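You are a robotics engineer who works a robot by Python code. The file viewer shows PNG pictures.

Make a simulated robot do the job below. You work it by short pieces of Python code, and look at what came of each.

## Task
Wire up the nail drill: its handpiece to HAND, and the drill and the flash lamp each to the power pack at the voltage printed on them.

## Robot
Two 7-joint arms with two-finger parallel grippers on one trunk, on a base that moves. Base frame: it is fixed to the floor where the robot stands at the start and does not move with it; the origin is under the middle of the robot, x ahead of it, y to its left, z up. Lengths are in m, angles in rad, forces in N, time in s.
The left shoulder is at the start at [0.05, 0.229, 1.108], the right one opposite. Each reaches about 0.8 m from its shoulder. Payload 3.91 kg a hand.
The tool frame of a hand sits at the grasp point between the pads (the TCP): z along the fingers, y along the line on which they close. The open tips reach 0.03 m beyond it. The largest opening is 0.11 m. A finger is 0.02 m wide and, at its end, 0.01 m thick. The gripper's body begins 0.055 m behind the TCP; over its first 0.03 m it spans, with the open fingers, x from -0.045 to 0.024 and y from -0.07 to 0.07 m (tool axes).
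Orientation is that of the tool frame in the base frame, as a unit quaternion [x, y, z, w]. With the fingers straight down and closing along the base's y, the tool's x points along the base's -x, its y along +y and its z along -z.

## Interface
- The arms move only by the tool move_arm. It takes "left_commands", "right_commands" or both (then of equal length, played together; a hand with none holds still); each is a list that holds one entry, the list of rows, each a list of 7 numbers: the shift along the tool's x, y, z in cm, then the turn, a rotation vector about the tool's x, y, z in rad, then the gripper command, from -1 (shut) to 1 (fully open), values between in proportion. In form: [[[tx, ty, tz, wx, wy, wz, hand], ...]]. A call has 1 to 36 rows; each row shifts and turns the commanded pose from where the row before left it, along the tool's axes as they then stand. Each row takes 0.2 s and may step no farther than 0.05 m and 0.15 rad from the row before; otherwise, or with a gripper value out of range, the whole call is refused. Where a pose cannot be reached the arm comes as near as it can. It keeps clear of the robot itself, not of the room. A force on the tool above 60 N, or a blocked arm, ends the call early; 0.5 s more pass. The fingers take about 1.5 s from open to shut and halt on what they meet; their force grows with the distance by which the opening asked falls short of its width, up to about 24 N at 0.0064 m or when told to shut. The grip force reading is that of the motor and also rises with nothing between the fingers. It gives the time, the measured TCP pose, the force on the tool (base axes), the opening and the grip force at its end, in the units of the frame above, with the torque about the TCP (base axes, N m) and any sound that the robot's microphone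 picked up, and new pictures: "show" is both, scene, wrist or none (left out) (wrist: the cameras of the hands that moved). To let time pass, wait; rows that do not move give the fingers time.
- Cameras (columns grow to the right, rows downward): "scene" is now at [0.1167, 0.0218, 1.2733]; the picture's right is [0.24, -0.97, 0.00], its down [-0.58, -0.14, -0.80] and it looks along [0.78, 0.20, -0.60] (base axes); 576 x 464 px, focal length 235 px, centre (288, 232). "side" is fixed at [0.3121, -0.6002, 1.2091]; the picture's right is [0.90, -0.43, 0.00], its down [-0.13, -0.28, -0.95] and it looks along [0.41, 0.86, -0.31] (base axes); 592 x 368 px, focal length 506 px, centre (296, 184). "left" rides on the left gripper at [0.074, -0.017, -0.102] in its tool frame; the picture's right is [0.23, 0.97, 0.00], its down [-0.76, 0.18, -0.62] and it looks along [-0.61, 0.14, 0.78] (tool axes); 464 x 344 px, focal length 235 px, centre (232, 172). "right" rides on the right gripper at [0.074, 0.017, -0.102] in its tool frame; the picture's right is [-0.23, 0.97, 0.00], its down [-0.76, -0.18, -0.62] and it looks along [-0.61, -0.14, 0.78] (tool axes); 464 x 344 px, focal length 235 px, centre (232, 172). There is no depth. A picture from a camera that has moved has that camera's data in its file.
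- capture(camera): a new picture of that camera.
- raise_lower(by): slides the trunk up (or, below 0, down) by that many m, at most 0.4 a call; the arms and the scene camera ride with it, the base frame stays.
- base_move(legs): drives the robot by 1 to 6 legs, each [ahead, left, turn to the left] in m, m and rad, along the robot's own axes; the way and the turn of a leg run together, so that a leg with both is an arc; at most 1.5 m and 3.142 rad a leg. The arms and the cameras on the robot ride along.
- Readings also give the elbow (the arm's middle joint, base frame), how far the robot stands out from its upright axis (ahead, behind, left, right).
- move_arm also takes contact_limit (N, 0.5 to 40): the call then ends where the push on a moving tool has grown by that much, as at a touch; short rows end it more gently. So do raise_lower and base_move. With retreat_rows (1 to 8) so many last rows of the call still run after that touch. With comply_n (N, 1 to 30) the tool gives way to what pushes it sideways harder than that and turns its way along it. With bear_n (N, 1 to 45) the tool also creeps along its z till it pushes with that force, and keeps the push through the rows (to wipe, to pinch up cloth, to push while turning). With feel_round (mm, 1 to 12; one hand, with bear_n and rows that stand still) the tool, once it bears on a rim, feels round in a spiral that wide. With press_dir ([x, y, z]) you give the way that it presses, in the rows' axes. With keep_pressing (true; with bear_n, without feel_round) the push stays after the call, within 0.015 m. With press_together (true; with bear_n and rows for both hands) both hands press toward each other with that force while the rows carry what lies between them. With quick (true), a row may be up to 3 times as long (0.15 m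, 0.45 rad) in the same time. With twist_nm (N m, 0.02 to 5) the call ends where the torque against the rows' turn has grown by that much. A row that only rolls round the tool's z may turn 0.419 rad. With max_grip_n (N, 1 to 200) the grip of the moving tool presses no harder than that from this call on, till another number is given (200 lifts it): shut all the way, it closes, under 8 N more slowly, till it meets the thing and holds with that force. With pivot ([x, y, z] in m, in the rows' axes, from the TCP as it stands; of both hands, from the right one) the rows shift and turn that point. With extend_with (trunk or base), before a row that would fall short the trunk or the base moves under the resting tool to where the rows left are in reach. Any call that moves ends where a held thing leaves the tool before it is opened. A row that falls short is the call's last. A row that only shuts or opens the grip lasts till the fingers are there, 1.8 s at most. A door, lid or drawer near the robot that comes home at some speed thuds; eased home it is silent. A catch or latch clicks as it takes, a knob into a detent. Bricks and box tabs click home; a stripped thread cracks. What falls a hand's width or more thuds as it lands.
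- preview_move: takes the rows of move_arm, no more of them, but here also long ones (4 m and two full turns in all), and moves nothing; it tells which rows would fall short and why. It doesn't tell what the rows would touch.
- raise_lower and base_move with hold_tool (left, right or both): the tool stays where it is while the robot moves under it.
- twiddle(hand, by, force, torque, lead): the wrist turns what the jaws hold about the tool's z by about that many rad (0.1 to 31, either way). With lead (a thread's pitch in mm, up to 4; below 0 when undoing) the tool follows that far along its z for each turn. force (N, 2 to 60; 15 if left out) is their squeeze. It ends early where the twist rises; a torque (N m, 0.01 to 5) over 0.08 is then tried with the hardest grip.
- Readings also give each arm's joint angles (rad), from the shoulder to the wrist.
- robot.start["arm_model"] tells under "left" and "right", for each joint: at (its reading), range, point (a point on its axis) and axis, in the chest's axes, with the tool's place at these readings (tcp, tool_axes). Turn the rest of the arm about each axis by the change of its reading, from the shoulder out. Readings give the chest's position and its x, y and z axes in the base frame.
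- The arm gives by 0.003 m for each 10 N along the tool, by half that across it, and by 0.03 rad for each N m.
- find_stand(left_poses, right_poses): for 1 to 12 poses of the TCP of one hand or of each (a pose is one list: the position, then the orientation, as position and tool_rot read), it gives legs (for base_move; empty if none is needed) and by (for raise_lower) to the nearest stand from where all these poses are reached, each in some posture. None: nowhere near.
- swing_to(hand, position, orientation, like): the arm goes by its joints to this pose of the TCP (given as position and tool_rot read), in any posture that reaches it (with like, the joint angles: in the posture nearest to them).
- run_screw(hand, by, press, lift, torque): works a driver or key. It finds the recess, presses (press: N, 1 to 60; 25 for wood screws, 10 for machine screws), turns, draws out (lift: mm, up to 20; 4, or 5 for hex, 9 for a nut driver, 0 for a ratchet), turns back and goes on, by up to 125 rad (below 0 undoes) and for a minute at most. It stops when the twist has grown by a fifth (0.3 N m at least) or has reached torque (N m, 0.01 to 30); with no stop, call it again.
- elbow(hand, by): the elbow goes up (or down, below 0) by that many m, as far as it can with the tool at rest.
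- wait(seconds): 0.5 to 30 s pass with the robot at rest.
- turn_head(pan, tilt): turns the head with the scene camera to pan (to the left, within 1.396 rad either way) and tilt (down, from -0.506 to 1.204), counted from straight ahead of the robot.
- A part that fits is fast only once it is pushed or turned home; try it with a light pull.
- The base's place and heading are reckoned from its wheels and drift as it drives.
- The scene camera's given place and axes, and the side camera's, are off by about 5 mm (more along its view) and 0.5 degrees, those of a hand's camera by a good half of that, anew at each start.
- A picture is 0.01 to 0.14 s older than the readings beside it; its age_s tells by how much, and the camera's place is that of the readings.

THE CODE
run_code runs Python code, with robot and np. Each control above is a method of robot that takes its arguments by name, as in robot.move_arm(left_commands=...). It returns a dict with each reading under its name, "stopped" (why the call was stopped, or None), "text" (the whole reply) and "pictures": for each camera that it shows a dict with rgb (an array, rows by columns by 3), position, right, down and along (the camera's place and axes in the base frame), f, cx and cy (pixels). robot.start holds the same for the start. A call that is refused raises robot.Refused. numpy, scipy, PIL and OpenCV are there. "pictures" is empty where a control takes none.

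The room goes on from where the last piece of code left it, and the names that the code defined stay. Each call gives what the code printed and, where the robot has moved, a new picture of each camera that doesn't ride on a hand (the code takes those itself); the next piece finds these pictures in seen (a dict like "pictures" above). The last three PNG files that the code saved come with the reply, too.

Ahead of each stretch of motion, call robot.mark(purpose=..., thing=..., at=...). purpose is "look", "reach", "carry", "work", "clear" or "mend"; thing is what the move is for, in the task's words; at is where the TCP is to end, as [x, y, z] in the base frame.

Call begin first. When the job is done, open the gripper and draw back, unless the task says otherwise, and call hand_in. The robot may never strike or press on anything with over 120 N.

Request:
begin()

```text
The code runs in /workdir/runs/start0.
time_s: 0.0
left_position: [0.3489, 0.2907, 1.0699]
left_tool_rot: [0.0, 1.0, 0.0, -0.001]
left_contact_force: [-0.8, 0.1, -0.5]
left_wrist_torque: [-0.02, -0.01, 0.02]
left_gripper_width: 0.1103
left_finger_force: 0.1
left_joint angles: [-0.281, 2.159, 0.569, 2.089, -0.972, 1.477, -2.4]
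left_elbow: [0.1163, 0.4806, 1.2768]
right_position: [0.3473, -0.0619, 1.1502]
right_tool_rot: [0.001, 1.0, 0.0, 0.001]
right_contact_force: [-0.3, -0.6, 0.3]
right_wrist_torque: [-0.02, -0.01, 0.0]
right_gripper_width: 0.1098
right_finger_force: 0.1
right_joint angles: [1.888, 0.389, -1.154, 1.787, -1.129, 2.002, -1.58]
right_elbow: [0.3262, -0.3291, 1.2074]
trunk travel left (down, up): [-0.328, 0.175]
robot x, y, heading: [0.0006, 0.0014, 0.002]
stands out: [0.401, 0.295, 0.555, 0.394]
chest position: [-0.0012, -0.0008, 1.1071]
chest axes: [[1.0, 0.0, 0.0], [0.0, 1.0, 0.0], [0.0, 0.0, 1.0]]
head pan, tilt: [0.244, 0.637]
at 0 s; pictures: scene, side
```

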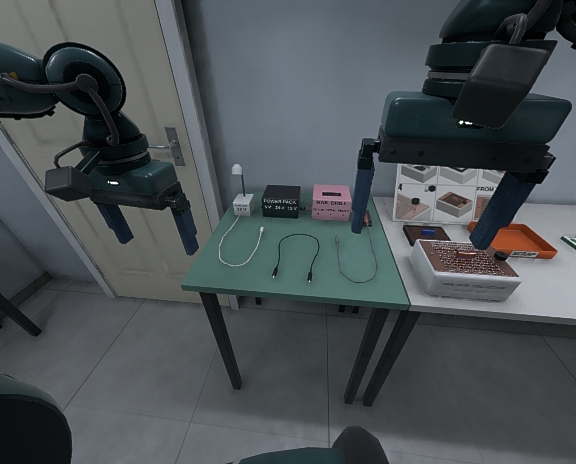

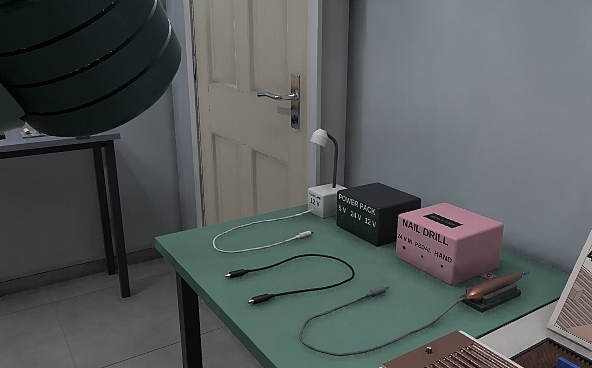

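```python
from PIL import Image
import cv2
print(robot.start.keys())
P=robot.start['pictures']
for k,v in P.items(): print(k,{a:b for a,b in v.items() if a!='rgb'})
def crop(p,box,s,name):
    im=Image.fromarray(np.asarray(p['rgb']).astype(np.uint8)).crop(box)
    im=im.resize((im.width*s,im.height*s),Image.BICUBIC); im.save(name)
crop(P['scene'],(200,150,400,310),6,'a.png')
crop(P['side'],(200,160,560,368),4,'b.png')
print(robot.start['arm_model'])
```

```text
dict_keys(['stopped', 'text', 'time_s', 'left_position', 'left_tool_rot', 'left_contact_force', 'left_wrist_torque', 'left_gripper_width', 'left_finger_force', 'left_joint angles', 'left_elbow', 'right_position', 'right_tool_rot', 'right_contact_force', 'right_wrist_torque', 'right_gripper_width', 'right_finger_force', 'right_joint angles', 'right_elbow', 'trunk travel left (down, up)', 'robot x, y, heading', 'stands out', 'chest position', 'chest axes', 'head pan, tilt', 'pictures', 'arm_model'])
scene {'position': array([0.1167, 0.0218, 1.2733]), 'right': array([ 0.2427, -0.9701,  0.    ]), 'down': array([-0.5777, -0.1445, -0.8034]), 'along': array([ 0.7793,  0.195 , -0.5955]), 'f': 235.1, 'cx': 288.0, 'cy': 232.0, 'age_s': 0.046}
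right {'position': array([ 0.2742, -0.0435,  1.2525]), 'right': array([2.267e-01, 9.740e-01, 8.000e-04]), 'down': array([ 0.762 , -0.1778,  0.6227]), 'along': array([ 0.6066, -0.1405, -0.7825]), 'f': 235.4, 'cx': 232.0, 'cy': 172.0, 'age_s': 0.037}
left {'position': array([0.2765, 0.2739, 1.1709]), 'right': array([-0.2265,  0.9741, -0.0011]), 'down': array([0.7608, 0.1776, 0.6242]), 'along': array([ 0.6082,  0.1405, -0.7813]), 'f': 235.4, 'cx': 232.0, 'cy': 172.0, 'age_s': 0.021}
side {'position': array([ 0.3121, -0.6002,  1.2091]), 'right': array([ 0.9026, -0.4306,  0.    ]), 'down': array([-0.1316, -0.2759, -0.9521]), 'along': array([ 0.41  ,  0.8594, -0.3056]), 'f': 505.5, 'cx': 296.0, 'cy': 184.0, 'age_s': 0.067}
{'left': {'at': [-0.281, 2.15897, 0.56915, 2.08968, -0.97267, 1.47742, -2.40035], 'range': [[-1.15192, 2.96706], [-0.40143, 2.56563], [-2.56563, 2.56563], [0.03491, 2.51327], [-2.86234, 2.86234], [-2.00713, 2.00713], [-3.00197, 3.00197]], 'point': [[0.05, 0.1646, 0.0], [0.05, 0.229, 0.0], [0.0643, 0.3064, 0.0496], [0.1164, 0.4809, 0.1692], [0.1988, 0.4279, 0.1715], [0.3487, 0.2907, 0.1525], [0.3487, 0.2907, 0.0975]], 'axis': [[0.0, -1.0, 0.0], [0.9608, 0.0, -0.2774], [-0.1539, -0.8319, -0.5331], [0.3234, 0.4674, -0.8227], [-0.7344, 0.6722, 0.0932], [0.6752, 0.7377, 0.0001], [-0.0001, 0.0, 1.0]], 'slides': [False, False, False, False, False, False, False], 'tcp': [0.3487, 0.2907, -0.0375], 'tool_axes': [[-1.0, 0.0, -0.0001], [0.0, 1.0, 0.0], [0.0001, 0.0, -1.0]]}, 'right': {'at': [1.88845, 0.38903, -1.15366, 1.78792, -1.1287, 2.00277, -1.57952], 'range': [[-1.15192, 2.96706], [-0.40143, 2.56563], [-2.56563, 2.56563], [0.03491, 2.51327], [-2.86234, 2.86234], [-2.00713, 2.00713], [-3.00197, 3.00197]], 'point': [[0.05, -0.1646, 0.0], [0.05, -0.229, 0.0], [0.1317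, -0.2643, 0.0269], [0.3266, -0.3296, 0.0994], [0.3454, -0.2463, 0.1475], [0.3472, -0.0611, 0.233], [0.3472, -0.061, 0.178]], 'axis': [[0.0, -1.0, 0.0], [0.3123, 0.0, -0.95], [0.879, -0.3792, 0.289], [-0.4315, -0.3748, 0.8206], [0.0087, 0.9078, 0.4193], [-1.0, 0.0096, 0.0], [0.0, 0.0007, -1.0]], 'slides': [False, False, False, False, False, False, False], 'tcp': [0.3472, -0.0609, 0.043], 'tool_axes': [[-1.0, 0.001, 0.0], [0.001, 1.0, 0.0007], [0.0, 0.0007, -1.0]]}}
at 0 s; pictures: a.png, b.png
```

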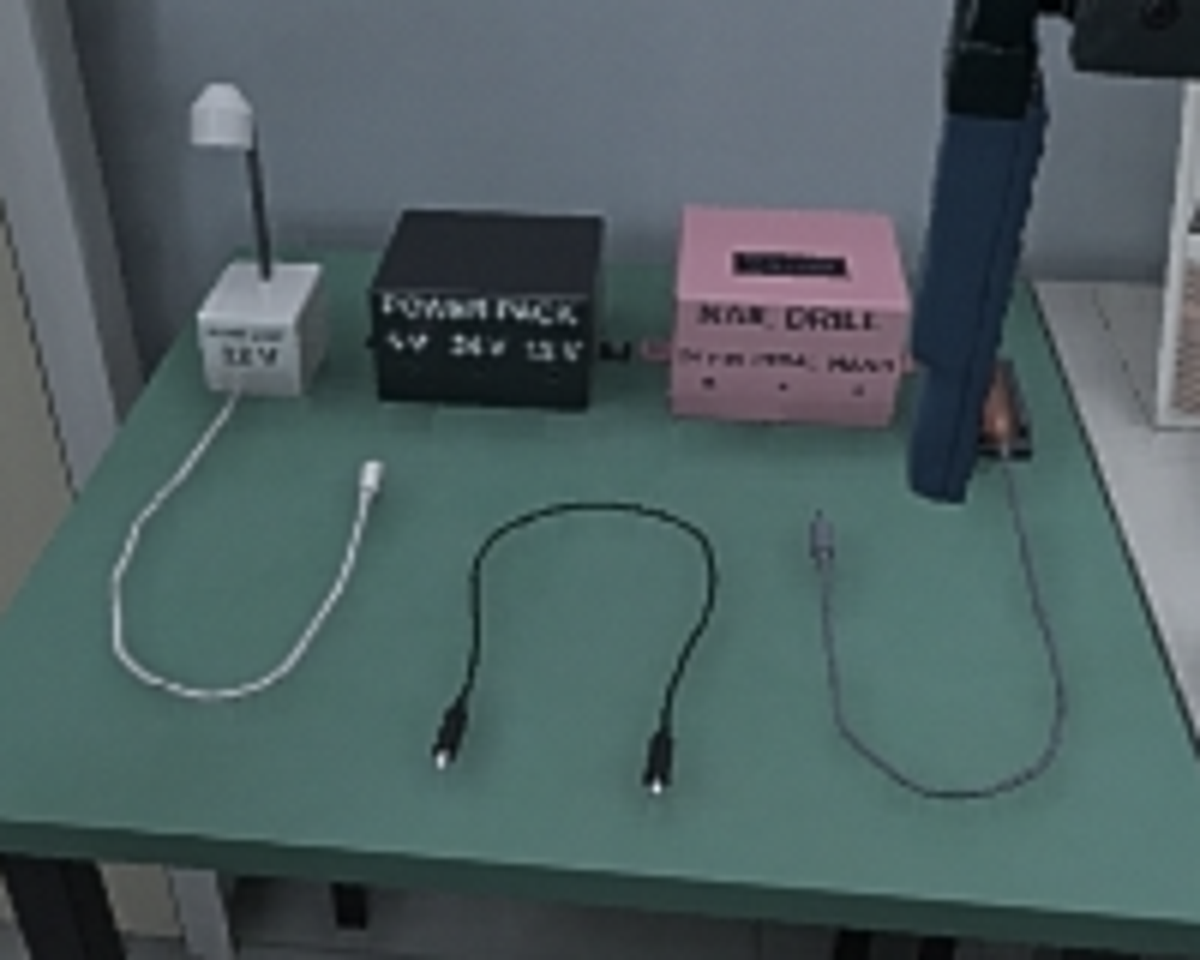

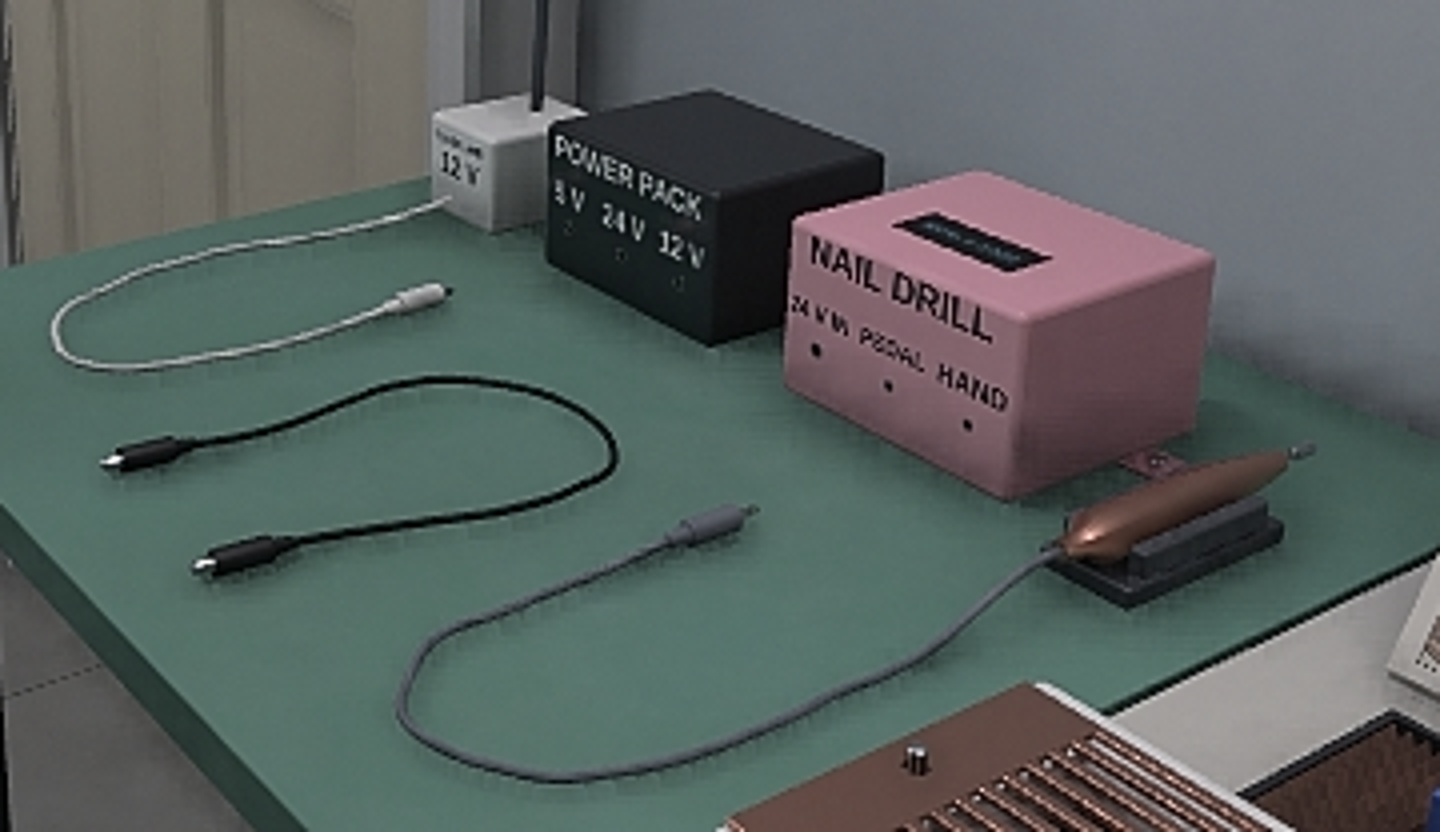

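```python
def cap(cam,n=8):
    ps=[robot.capture(camera=cam)['pictures'][cam] for i in range(n)]
    p=dict(ps[-1]); p['rgb']=np.mean([np.asarray(q['rgb'],float) for q in ps],0); return p
S0=cap('scene');D0=cap('side');L0=cap('left',2);R0=cap('right',2)
def ray(p,u,v):
    d=np.array(p['along'])+(u-p['cx'])/p['f']*np.array(p['right'])+(v-p['cy'])/p['f']*np.array(p['down'])
    return np.array(p['position']),d/np.linalg.norm(d)
def tri(*obs):
    A=np.zeros((3,3));b=np.zeros(3);rs=[]
    for p,u,v in obs:
        o,d=ray(p,u,v);M=np.eye(3)-np.outer(d,d);A+=M;b+=M@o;rs.append((o,M))
    x=np.linalg.solve(A,b)
    return x,[np.linalg.norm(M@(x-o)) for o,M in rs]
def proj(p,x):
    d=np.array(x)-p['position'];z=d@p['along']
    return np.array([p['cx']+p['f']*(d@p['right'])/z,p['cy']+p['f']*(d@p['down'])/z])
def onz(p,u,v,z):
    o,d=ray(p,u,v);return o+d*(z-o[2])/d[2]
np.set_printoptions(precision=4,suppress=True)
pts={'hand':((858,390),(967,425)),'pedal':((783,387),(888,386)),'24in':((709,384),(816,350)),
'drillBR':((893,427),(1008,500)),'drillBL':((671,415),(783,385)),'drillTR':((908,308),(1026,320)),'drillTL':((677,297),(792,218)),
'packBR':((587,408),(711,346)),'packBL':((380,400),(548,265)),'packTR':((593,295),(718,197)),'packTL':((373,290),(550,125)),
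'whiteplug':((371,477),(420,297)),'greyplug':((822,540),(712,526)),'blkLtip':((441,764),(103,463)),'blkRtip':((655,790),(195,569)),'blkL':((452,730),(148,454)),'blkR':((659,757),(243,555))}
for k,(a,b) in pts.items():
    x,e=tri((S0,200+a[0]/6,150+a[1]/6),(D0,200+b[0]/4,160+b[1]/4));print(k,x,np.array(e))
def crop(p,box,s,name,gam=1):
    a=np.clip(np.asarray(p['rgb'],float)/255,0,1)**gam*255
    im=Image.fromarray(a.astype(np.uint8)).crop(box)
    im=im.resize((im.width*s,im.height*s),Image.BICUBIC)
    if name: im.save(name)
    return im
crop(D0,(300,170,470,290),8,'a.png',0.6)
crop(D0,(210,215,400,315),8,'b.png',0.7)
Image.fromarray(np.hstack([L0['rgb'],R0['rgb']]).astype(np.uint8)).save('c.png')
```

```text
hand [0.8791 0.0031 0.8066] [0. 0.]
pedal [0.8727 0.0483 0.8062] [0.0004 0.0004]
24in [0.8667 0.0934 0.8058] [0.0009 0.0009]
drillBR [ 0.8826 -0.0217  0.7815] [0.0004 0.0004]
drillBL [0.8664 0.1156 0.7787] [0.0003 0.0003]
drillTR [ 0.8859 -0.0179  0.8632] [0.0001 0.0001]
drillTL [0.8661 0.1171 0.8639] [0.0008 0.0008]
packBR [0.8616 0.1692 0.7781] [0. 0.]
packBL [0.8442 0.3032 0.7746] [0.0004 0.0004]
packTR [0.86   0.1673 0.8599] [0.0009 0.0009]
packTL [0.8419 0.3015 0.8573] [0.0009 0.0009]
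whiteplug [0.751  0.2764 0.783 ] [0.0005 0.0005]
greyplug [0.7548 0.0123 0.7831] [0.0003 0.0003]
blkLtip [0.5426 0.1698 0.7848] [0.0006 0.0006]
blkRtip [0.5494 0.0709 0.7849] [0.0005 0.0005]
blkL [0.5641 0.1709 0.7843] [0.0001 0.0001]
blkR [0.5703 0.0727 0.7846] [0.0002 0.0002]
at 0 s; pictures: a.png, b.png, c.png
```

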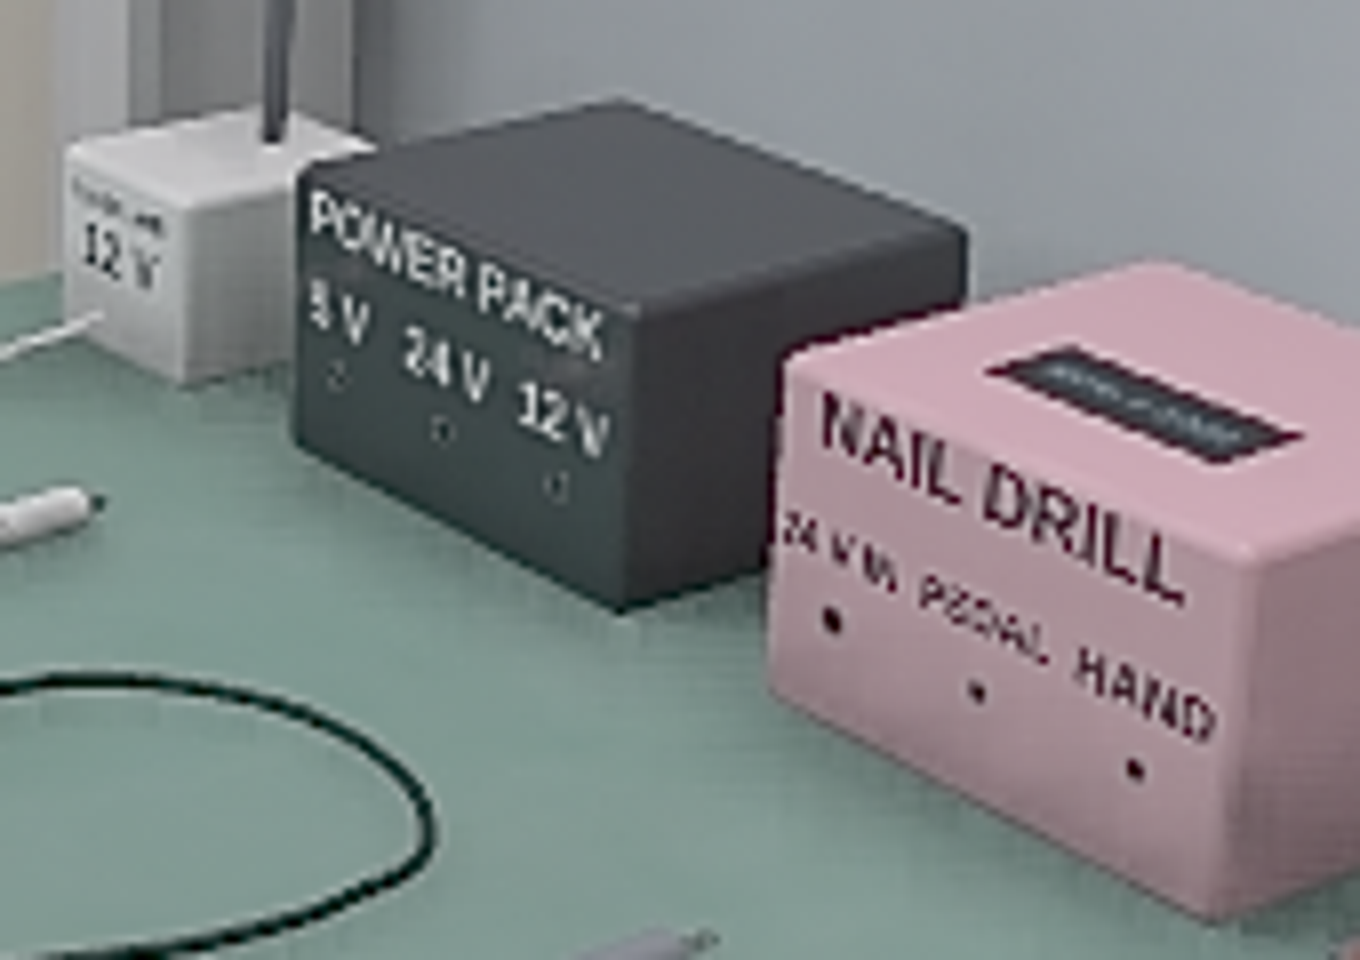

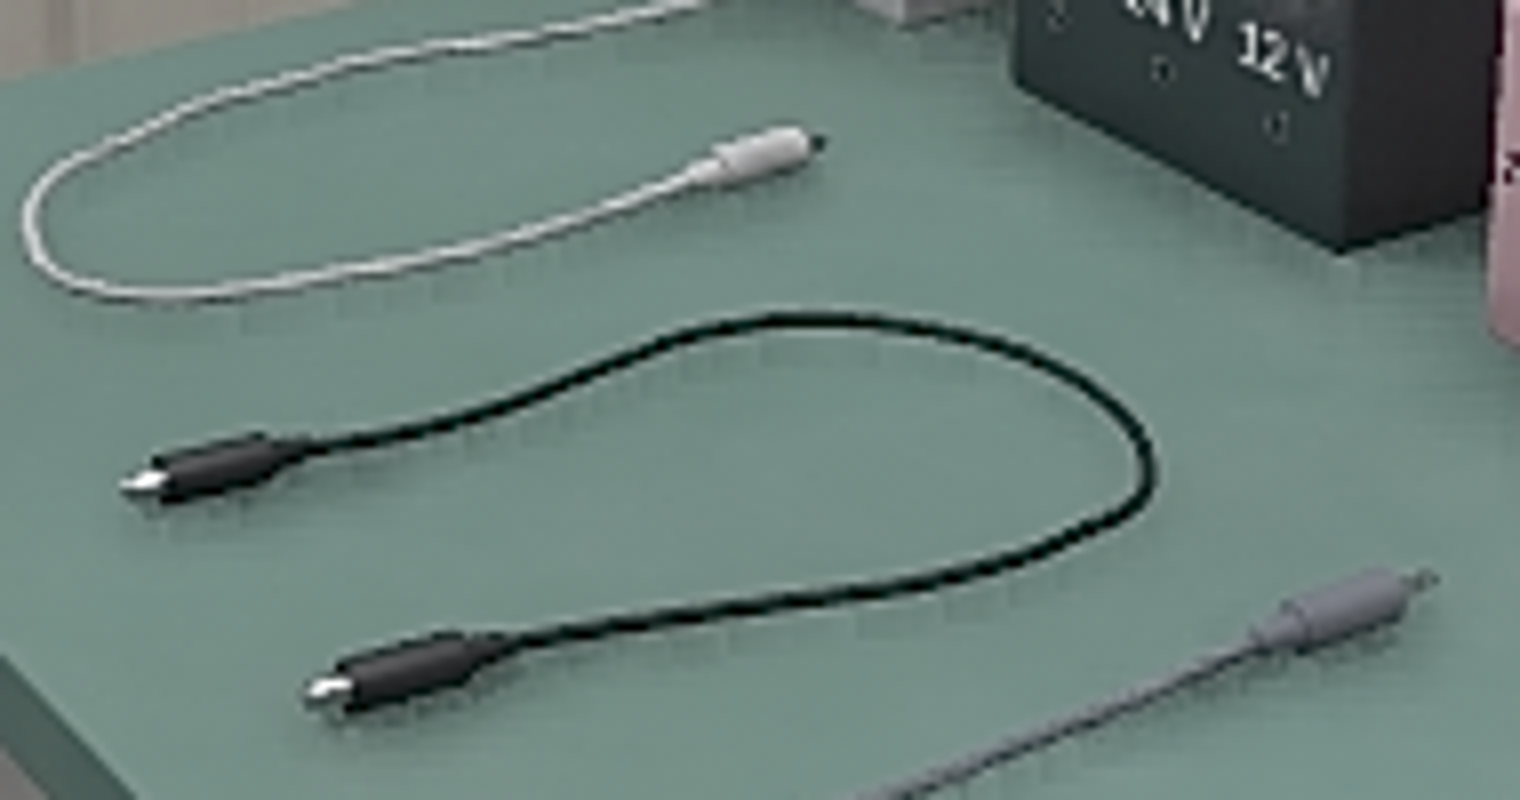

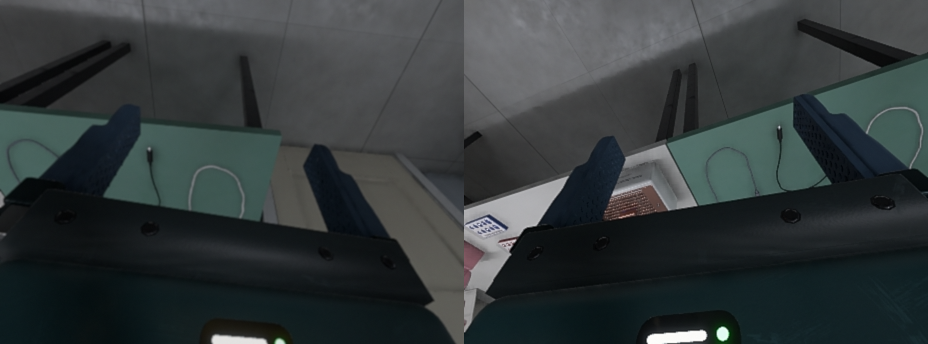

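```python
crop(S0,(170,260,430,420),5,'a.png',0.7)
crop(L0,(0,0,300,230),4,'b.png',0.7)
crop(R0,(164,0,464,230),4,'c.png',0.7)
for n,(u,v) in dict(FL=(237,389),FR=(349,403),O=(368,406)).items(): print(n,onz(S0,u,v,0))
for n,(u,v) in dict(FL=(181,285),FR=(410,304),BR=(371,196),BL=(240,191)).items(): print(n,onz(S0,u,v,0.778))
from scipy.spatial.transform import Rotation as Rot
def ori(yaw,tilt):
    # plug points along heading yaw; fingers lean forward by tilt; hand camera behind
    c,s=np.cos(tilt),np.sin(tilt)
    M=np.array([[-c,0,s],[0,1,0],[-s,0,-c]])
    return Rot.from_euler('z',yaw)*Rot.from_matrix(M)
for t in (0,0.26,0.44,0.6):
    q=list(ori(0.125,t).as_quat())
    r=robot.find_stand(left_poses=[[0.83,0.235,0.825]+q,[0.835,0.19,0.825]+q],right_poses=[[0.86,0.0,0.825]+q,[0.85,0.09,0.825]+q])
    print(t,r['text'] if r else r)
```

```text
FL [0.5001 0.3693 0.    ]
FR [ 0.5722 -0.1528  0.    ]
O [ 0.5814 -0.2372  0.    ]
FL [0.4602 0.407  0.778 ]
FR [ 0.5454 -0.1858  0.778 ]
BR [ 1.1162 -0.1096  0.778 ]
BL [1.02   0.4767 0.778 ]
0 legs: [[0.3, 0.075, 0.0]]
by: -0.1
0.26 legs: [[0.3, 0.075, 0.0]]
by: -0.1
0.44 legs: [[0.3, 0.075, 0.0]]
by: 0.0
0.6 legs: [[0.3, 0.075, 0.0]]
by: 0.0
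at 0 s; pictures: scene, side, a.png, b.png, c.png
```

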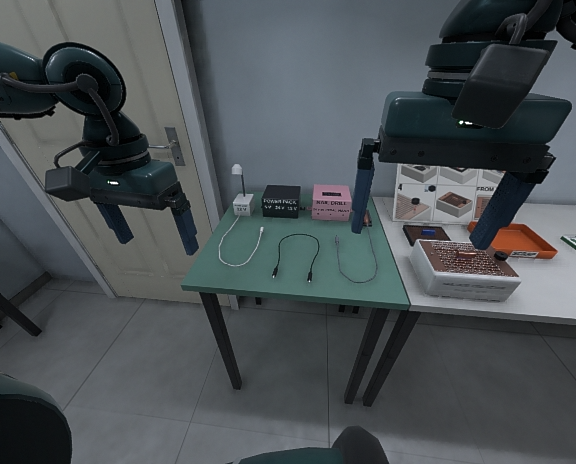

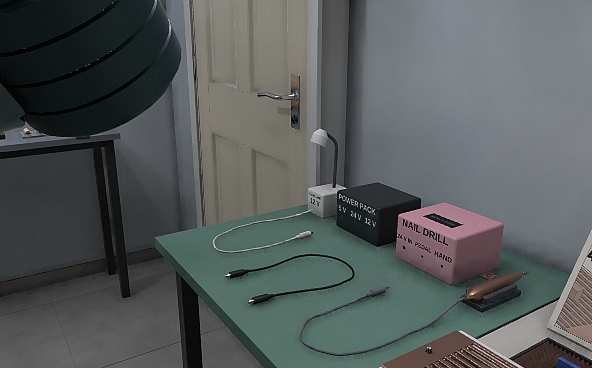

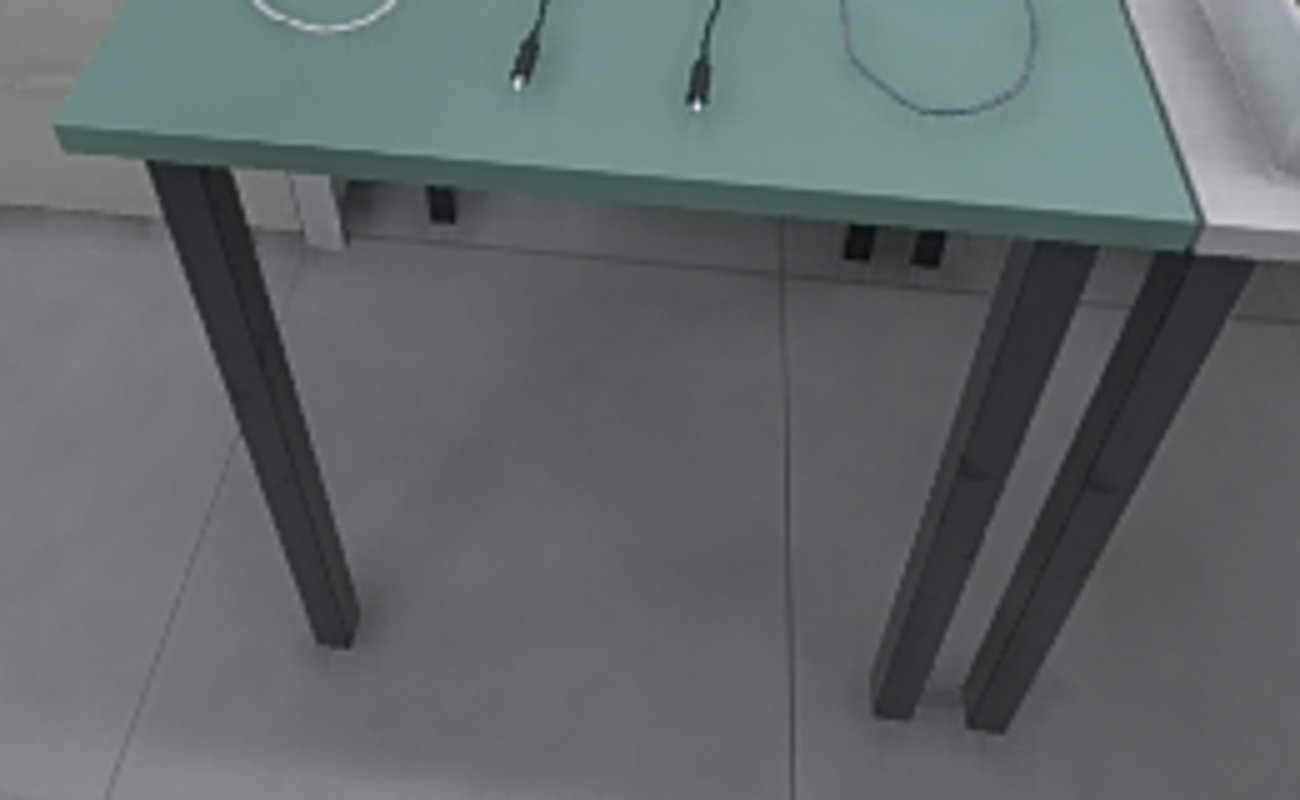

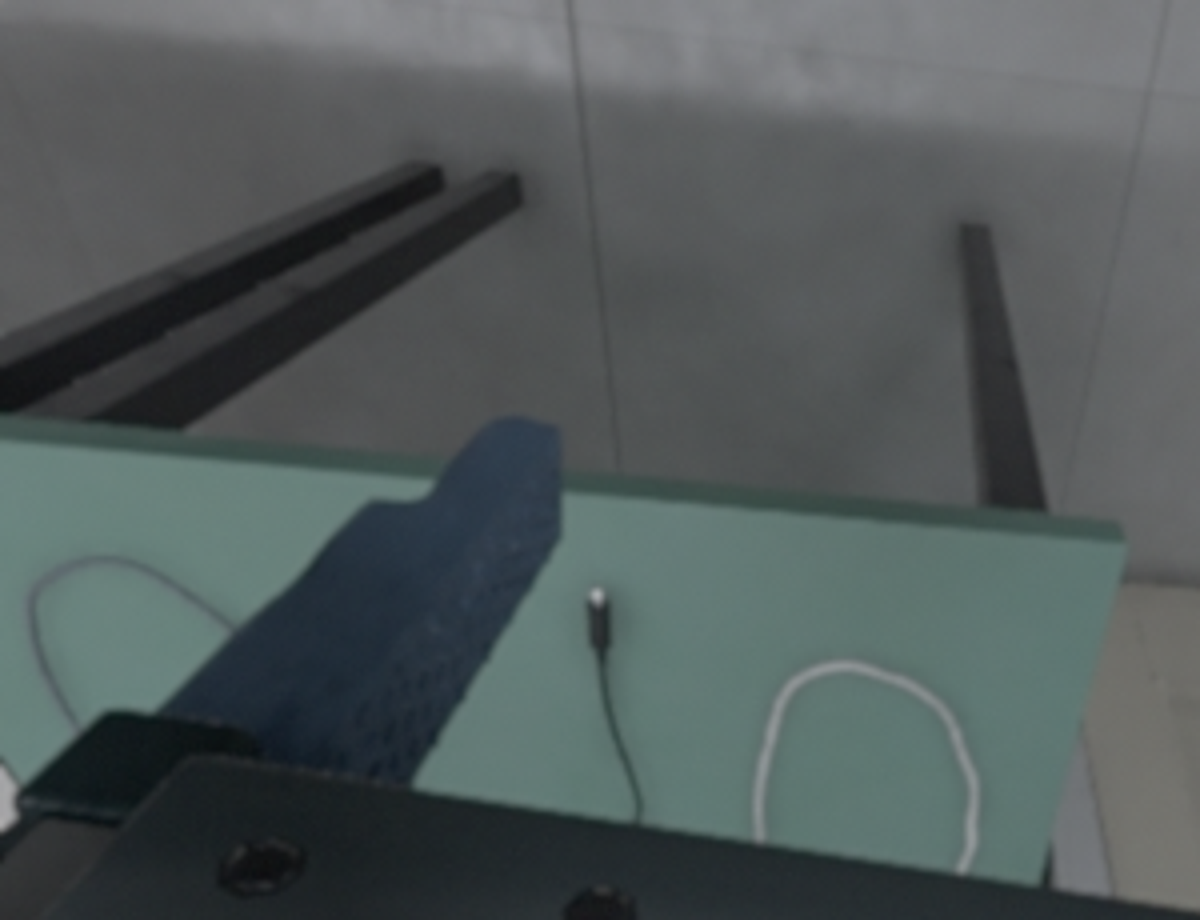

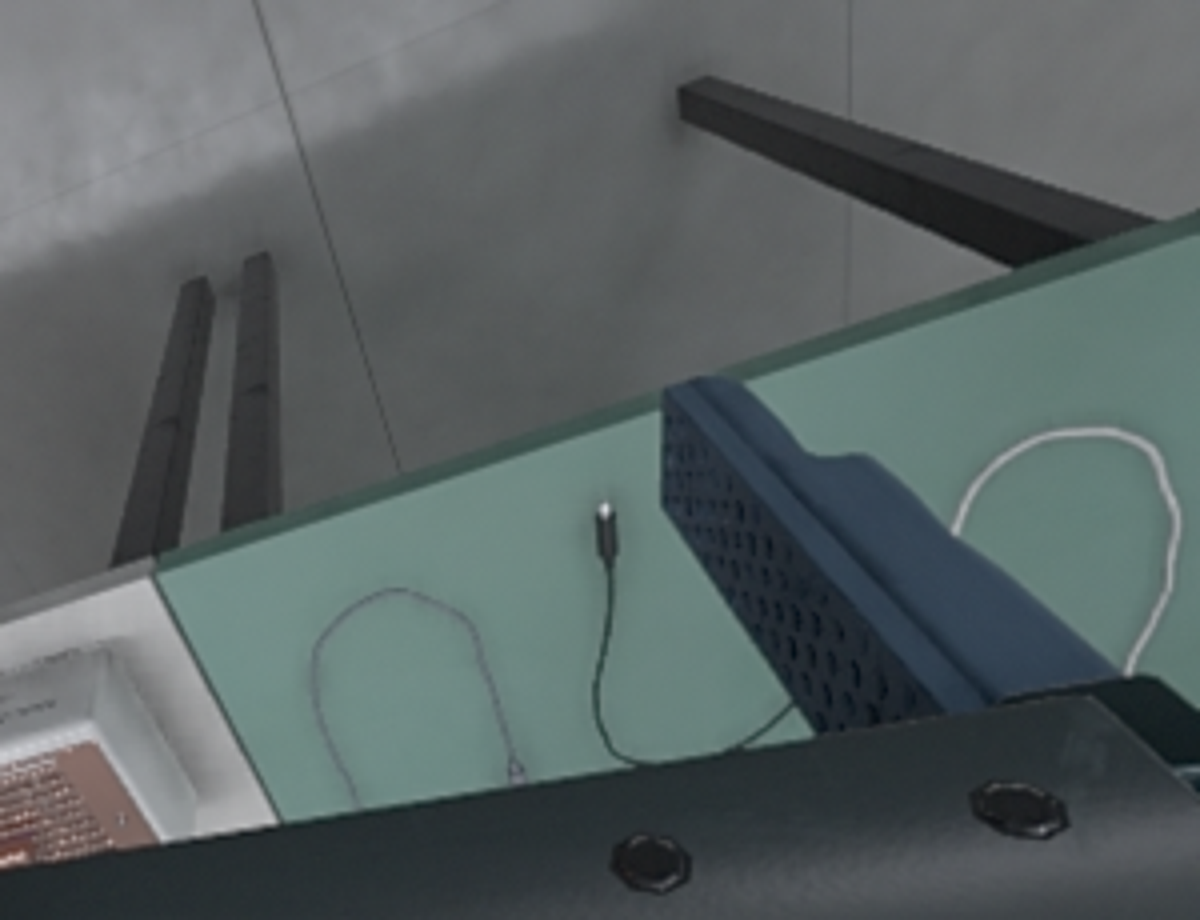

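```python
AM=robot.start['arm_model']
def fk(h,q,allp=False):
    m=AM[h];T=np.eye(4);ps=[];ax=[]
    for i in range(7):
        a=np.array(m['axis'][i]);a=a/np.linalg.norm(a);p=np.array(m['point'][i])
        ps.append(T[:3,:3]@p+T[:3,3]);ax.append(T[:3,:3]@a)
        R=Rot.from_rotvec(a*(q[i]-m['at'][i])).as_matrix();A=np.eye(4);A[:3,:3]=R;A[:3,3]=p-R@p;T=T@A
    x=T[:3,:3]@np.array(m['tcp'])+T[:3,3];R=T[:3,:3]@np.array(m['tool_axes']).T
    return (x,R,ps,ax) if allp else (x,R)
def ikstep(h,q,x,R,it=30,k=0.02):
    rg=np.array(AM[h]['range']);q=np.array(q,float)
    for _ in range(it):
        p,Rm,ps,ax=fk(h,q,True)
        e=np.r_[x-p,0.3*Rot.from_matrix(R@Rm.T).as_rotvec()]
        J=np.array([np.r_[np.cross(a,p-o),0.3*a] for o,a in zip(ps,ax)]).T
        Ji=J.T@np.linalg.inv(J@J.T+1e-5*np.eye(6))
        s=(q-rg.mean(1))/(np.ptp(rg,axis=1)/2)
        q=np.clip(q+Ji@e+(np.eye(7)-Ji@J)@(-k*s**7),rg[:,0],rg[:,1])
    return q,np.linalg.norm(e)
TH=0.138
def simpath(h,bu,bv,way,zc=1.107):
    Rb=Rot.from_euler('z',TH);ob=Rb.apply([bu,bv,zc])
    q=np.array(AM[h]['at']);x0,R0_=fk(h,q);r0=Rot.from_matrix(R0_)
    for n,x,r in way:
        x1=Rb.inv().apply(np.array(x)-ob);r1=Rb.inv()*r;d=(r1*r0.inv()).as_rotvec();em=0
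        for t in np.linspace(0,1,15)[1:]:
            q,e=ikstep(h,q,x0+(x1-x0)*t,(Rot.from_rotvec(d*t)*r0).as_matrix(),it=8);em=max(em,e)
        print(h,n,q.round(2),round(em,4),'elbow',(Rb.apply(fk(h,q,True)[2][3])+ob).round(2));x0,r0=x1,r1
tl=0.26
simpath('right',0.24,0.033,[('grey',[0.745,0.012,0.81],ori(TH,tl)),('hand',[0.858,0,0.833],ori(TH,tl)),('mid',[0.7,0.03,0.9],ori(TH-1.6,tl)),('blkR',[0.58,0.073,0.81],ori(0.09-np.pi,tl)),('mid',[0.7,0.05,0.86],ori(TH-1.6,tl)),('24in',[0.845,0.09,0.833],ori(TH,tl))])
simpath('left',0.24,0.033,[('mid',[0.55,0.25,0.95],ori(TH+1.5,tl)),('blkL',[0.575,0.171,0.81],ori(0.05+np.pi,tl)),('mid',[0.7,0.25,0.86],ori(TH+1.5,tl)),('24',[0.83,0.233,0.833],ori(TH,tl)),('white',[0.742,0.276,0.81],ori(TH,tl)),('12',[0.836,0.188,0.833],ori(TH,tl))])
```

```text
right grey [ 1.44  0.58 -1.76  1.71 -1.98  1.24 -1.91] 0.0 elbow [ 0.6  -0.27  1.07]
right hand [ 1.46  0.44 -1.69  1.21 -1.8   1.2  -2.31] 0.0 elbow [ 0.61 -0.23  1.07]
right mid [ 1.6   0.39 -1.68  1.63 -1.63  1.72 -0.3 ] 0.0 elbow [ 0.62 -0.21  1.11]
right blkR [ 1.43  0.4  -1.78  1.82 -1.5   1.38  1.45] 0.0 elbow [ 0.62 -0.22  1.06]
right mid [ 1.62  0.3  -1.84  1.56 -1.59  1.57 -0.28] 0.0 elbow [ 0.62 -0.18  1.12]
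right 24in [ 1.52  0.2  -1.81  1.07 -1.71  1.17 -2.2 ] 0.0 elbow [ 0.62 -0.15  1.09]
left mid [-1.01  2.57  1.08  2.18 -1.29  1.41 -0.15] 0.0243 elbow [0.46 0.48 1.24]
left blkL [-1.15  2.57  0.92  1.88 -1.18  1.01  1.21] 0.1529 elbow [0.48 0.49 1.21]
left mid [-1.15  2.57  0.98  1.61 -1.41  1.3  -0.46] 0.1568 elbow [0.48 0.49 1.21]
left 24 [-1.15  2.57  0.91  1.33 -1.42  0.88 -2.1 ] 0.2351 elbow [0.48 0.49 1.2 ]
left white [-1.15  2.57  0.79  1.63 -1.6   0.79 -1.91] 0.2261 elbow [0.48 0.49 1.2 ]
left 12 [-1.15  2.57  0.95  1.33 -1.45  0.9  -2.01] 0.2785 elbow [0.48 0.49 1.21]
at 0 s; pictures: none, as the robot has not moved
```

```python
robot.mark(purpose="reach",thing="handpiece plug (drive up to the table)",at=[0.586,0.048,1.15])
r=robot.base_move(legs=[[0.2376,0.045,0.136]])
print(r['text'])
```

```text
time_s: 2.1
left_position: [0.5339, 0.3993, 1.07]
left_tool_rot: [-0.073, 0.997, 0.0, 0.0]
left_contact_force: [0.1, 1.1, 0.0]
left_wrist_torque: [0.01, 0.01, -0.03]
left_gripper_width: 0.1103
left_finger_force: 0.0
left_joint angles: [-0.281, 2.159, 0.569, 2.089, -0.972, 1.477, -2.4]
left_elbow: [0.2774, 0.5541, 1.2751]
right_position: [0.5849, 0.051, 1.151]
right_tool_rot: [-0.072, 0.997, 0.0, 0.0]
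right_contact_force: [0.2, -0.2, -0.6]
right_wrist_torque: [0.01, -0.02, 0.03]
right_gripper_width: 0.1098
right_finger_force: 0.0
right_joint angles: [1.888, 0.389, -1.154, 1.787, -1.129, 2.002, -1.58]
right_elbow: [0.6025, -0.2151, 1.2059]
trunk travel left (down, up): [-0.328, 0.175]
robot x, y, heading: [0.2327, 0.0632, 0.146]
stands out: [0.401, 0.295, 0.555, 0.394]
chest position: [0.2326, 0.0604, 1.1066]
chest axes: [[0.9894, 0.1455, -0.0003], [-0.1455, 0.9894, -0.0001], [0.0002, 0.0001, 1.0]]
head pan, tilt: [0.244, 0.639]
at 2 s; pictures: scene, side
```

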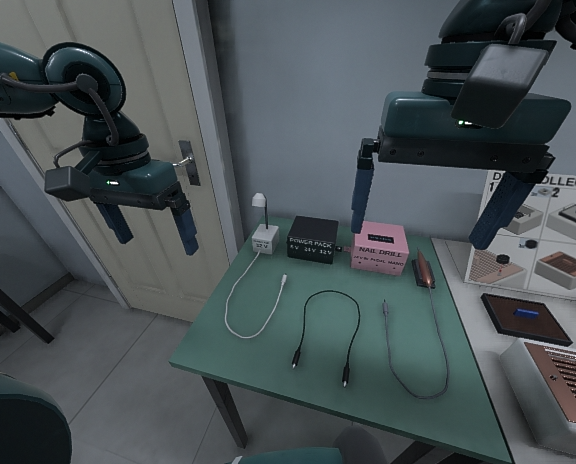

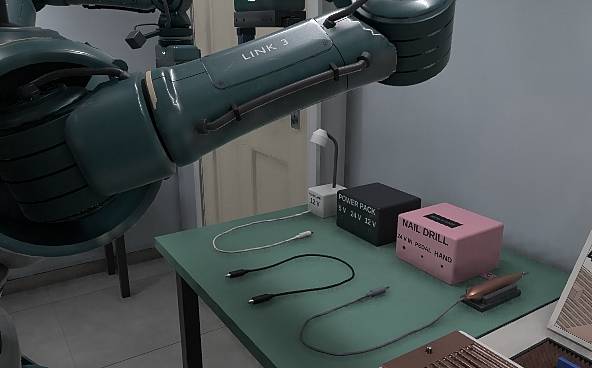

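```python
last=r
S1=cap('scene');D1=cap('side');L1=cap('left',6);R1=cap('right',8)
for p in (S1,D1,R1): print({a:b for a,b in p.items() if a!='rgb'})
crop(S1,(240,205,450,400),6,'a.png',0.7)
crop(R1,(0,0,464,260),3,'b.png',0.7)
crop(L1,(0,0,464,260),3,'c.png',0.7)
```

```text
{'position': array([0.3448, 0.0998, 1.2733]), 'right': array([ 0.3813, -0.9245,  0.    ]), 'down': array([-0.5507, -0.2272, -0.8032]), 'along': array([ 0.7425,  0.3062, -0.5957]), 'f': 235.1, 'cx': 288.0, 'cy': 232.0, 'age_s': 0.025}
{'position': array([ 0.3121, -0.6002,  1.2091]), 'right': array([ 0.9026, -0.4306,  0.    ]), 'down': array([-0.1316, -0.2759, -0.9521]), 'along': array([ 0.41  ,  0.8594, -0.3056]), 'f': 505.5, 'cx': 296.0, 'cy': 184.0, 'age_s': 0.08}
{'position': array([0.5094, 0.0572, 1.2533]), 'right': array([0.0839, 0.9965, 0.0023]), 'down': array([ 0.7802, -0.0672,  0.6219]), 'along': array([ 0.6198, -0.0504, -0.7831]), 'f': 235.4, 'cx': 232.0, 'cy': 172.0, 'age_s': 0.017}
at 2 s; pictures: a.png, b.png, c.png
```

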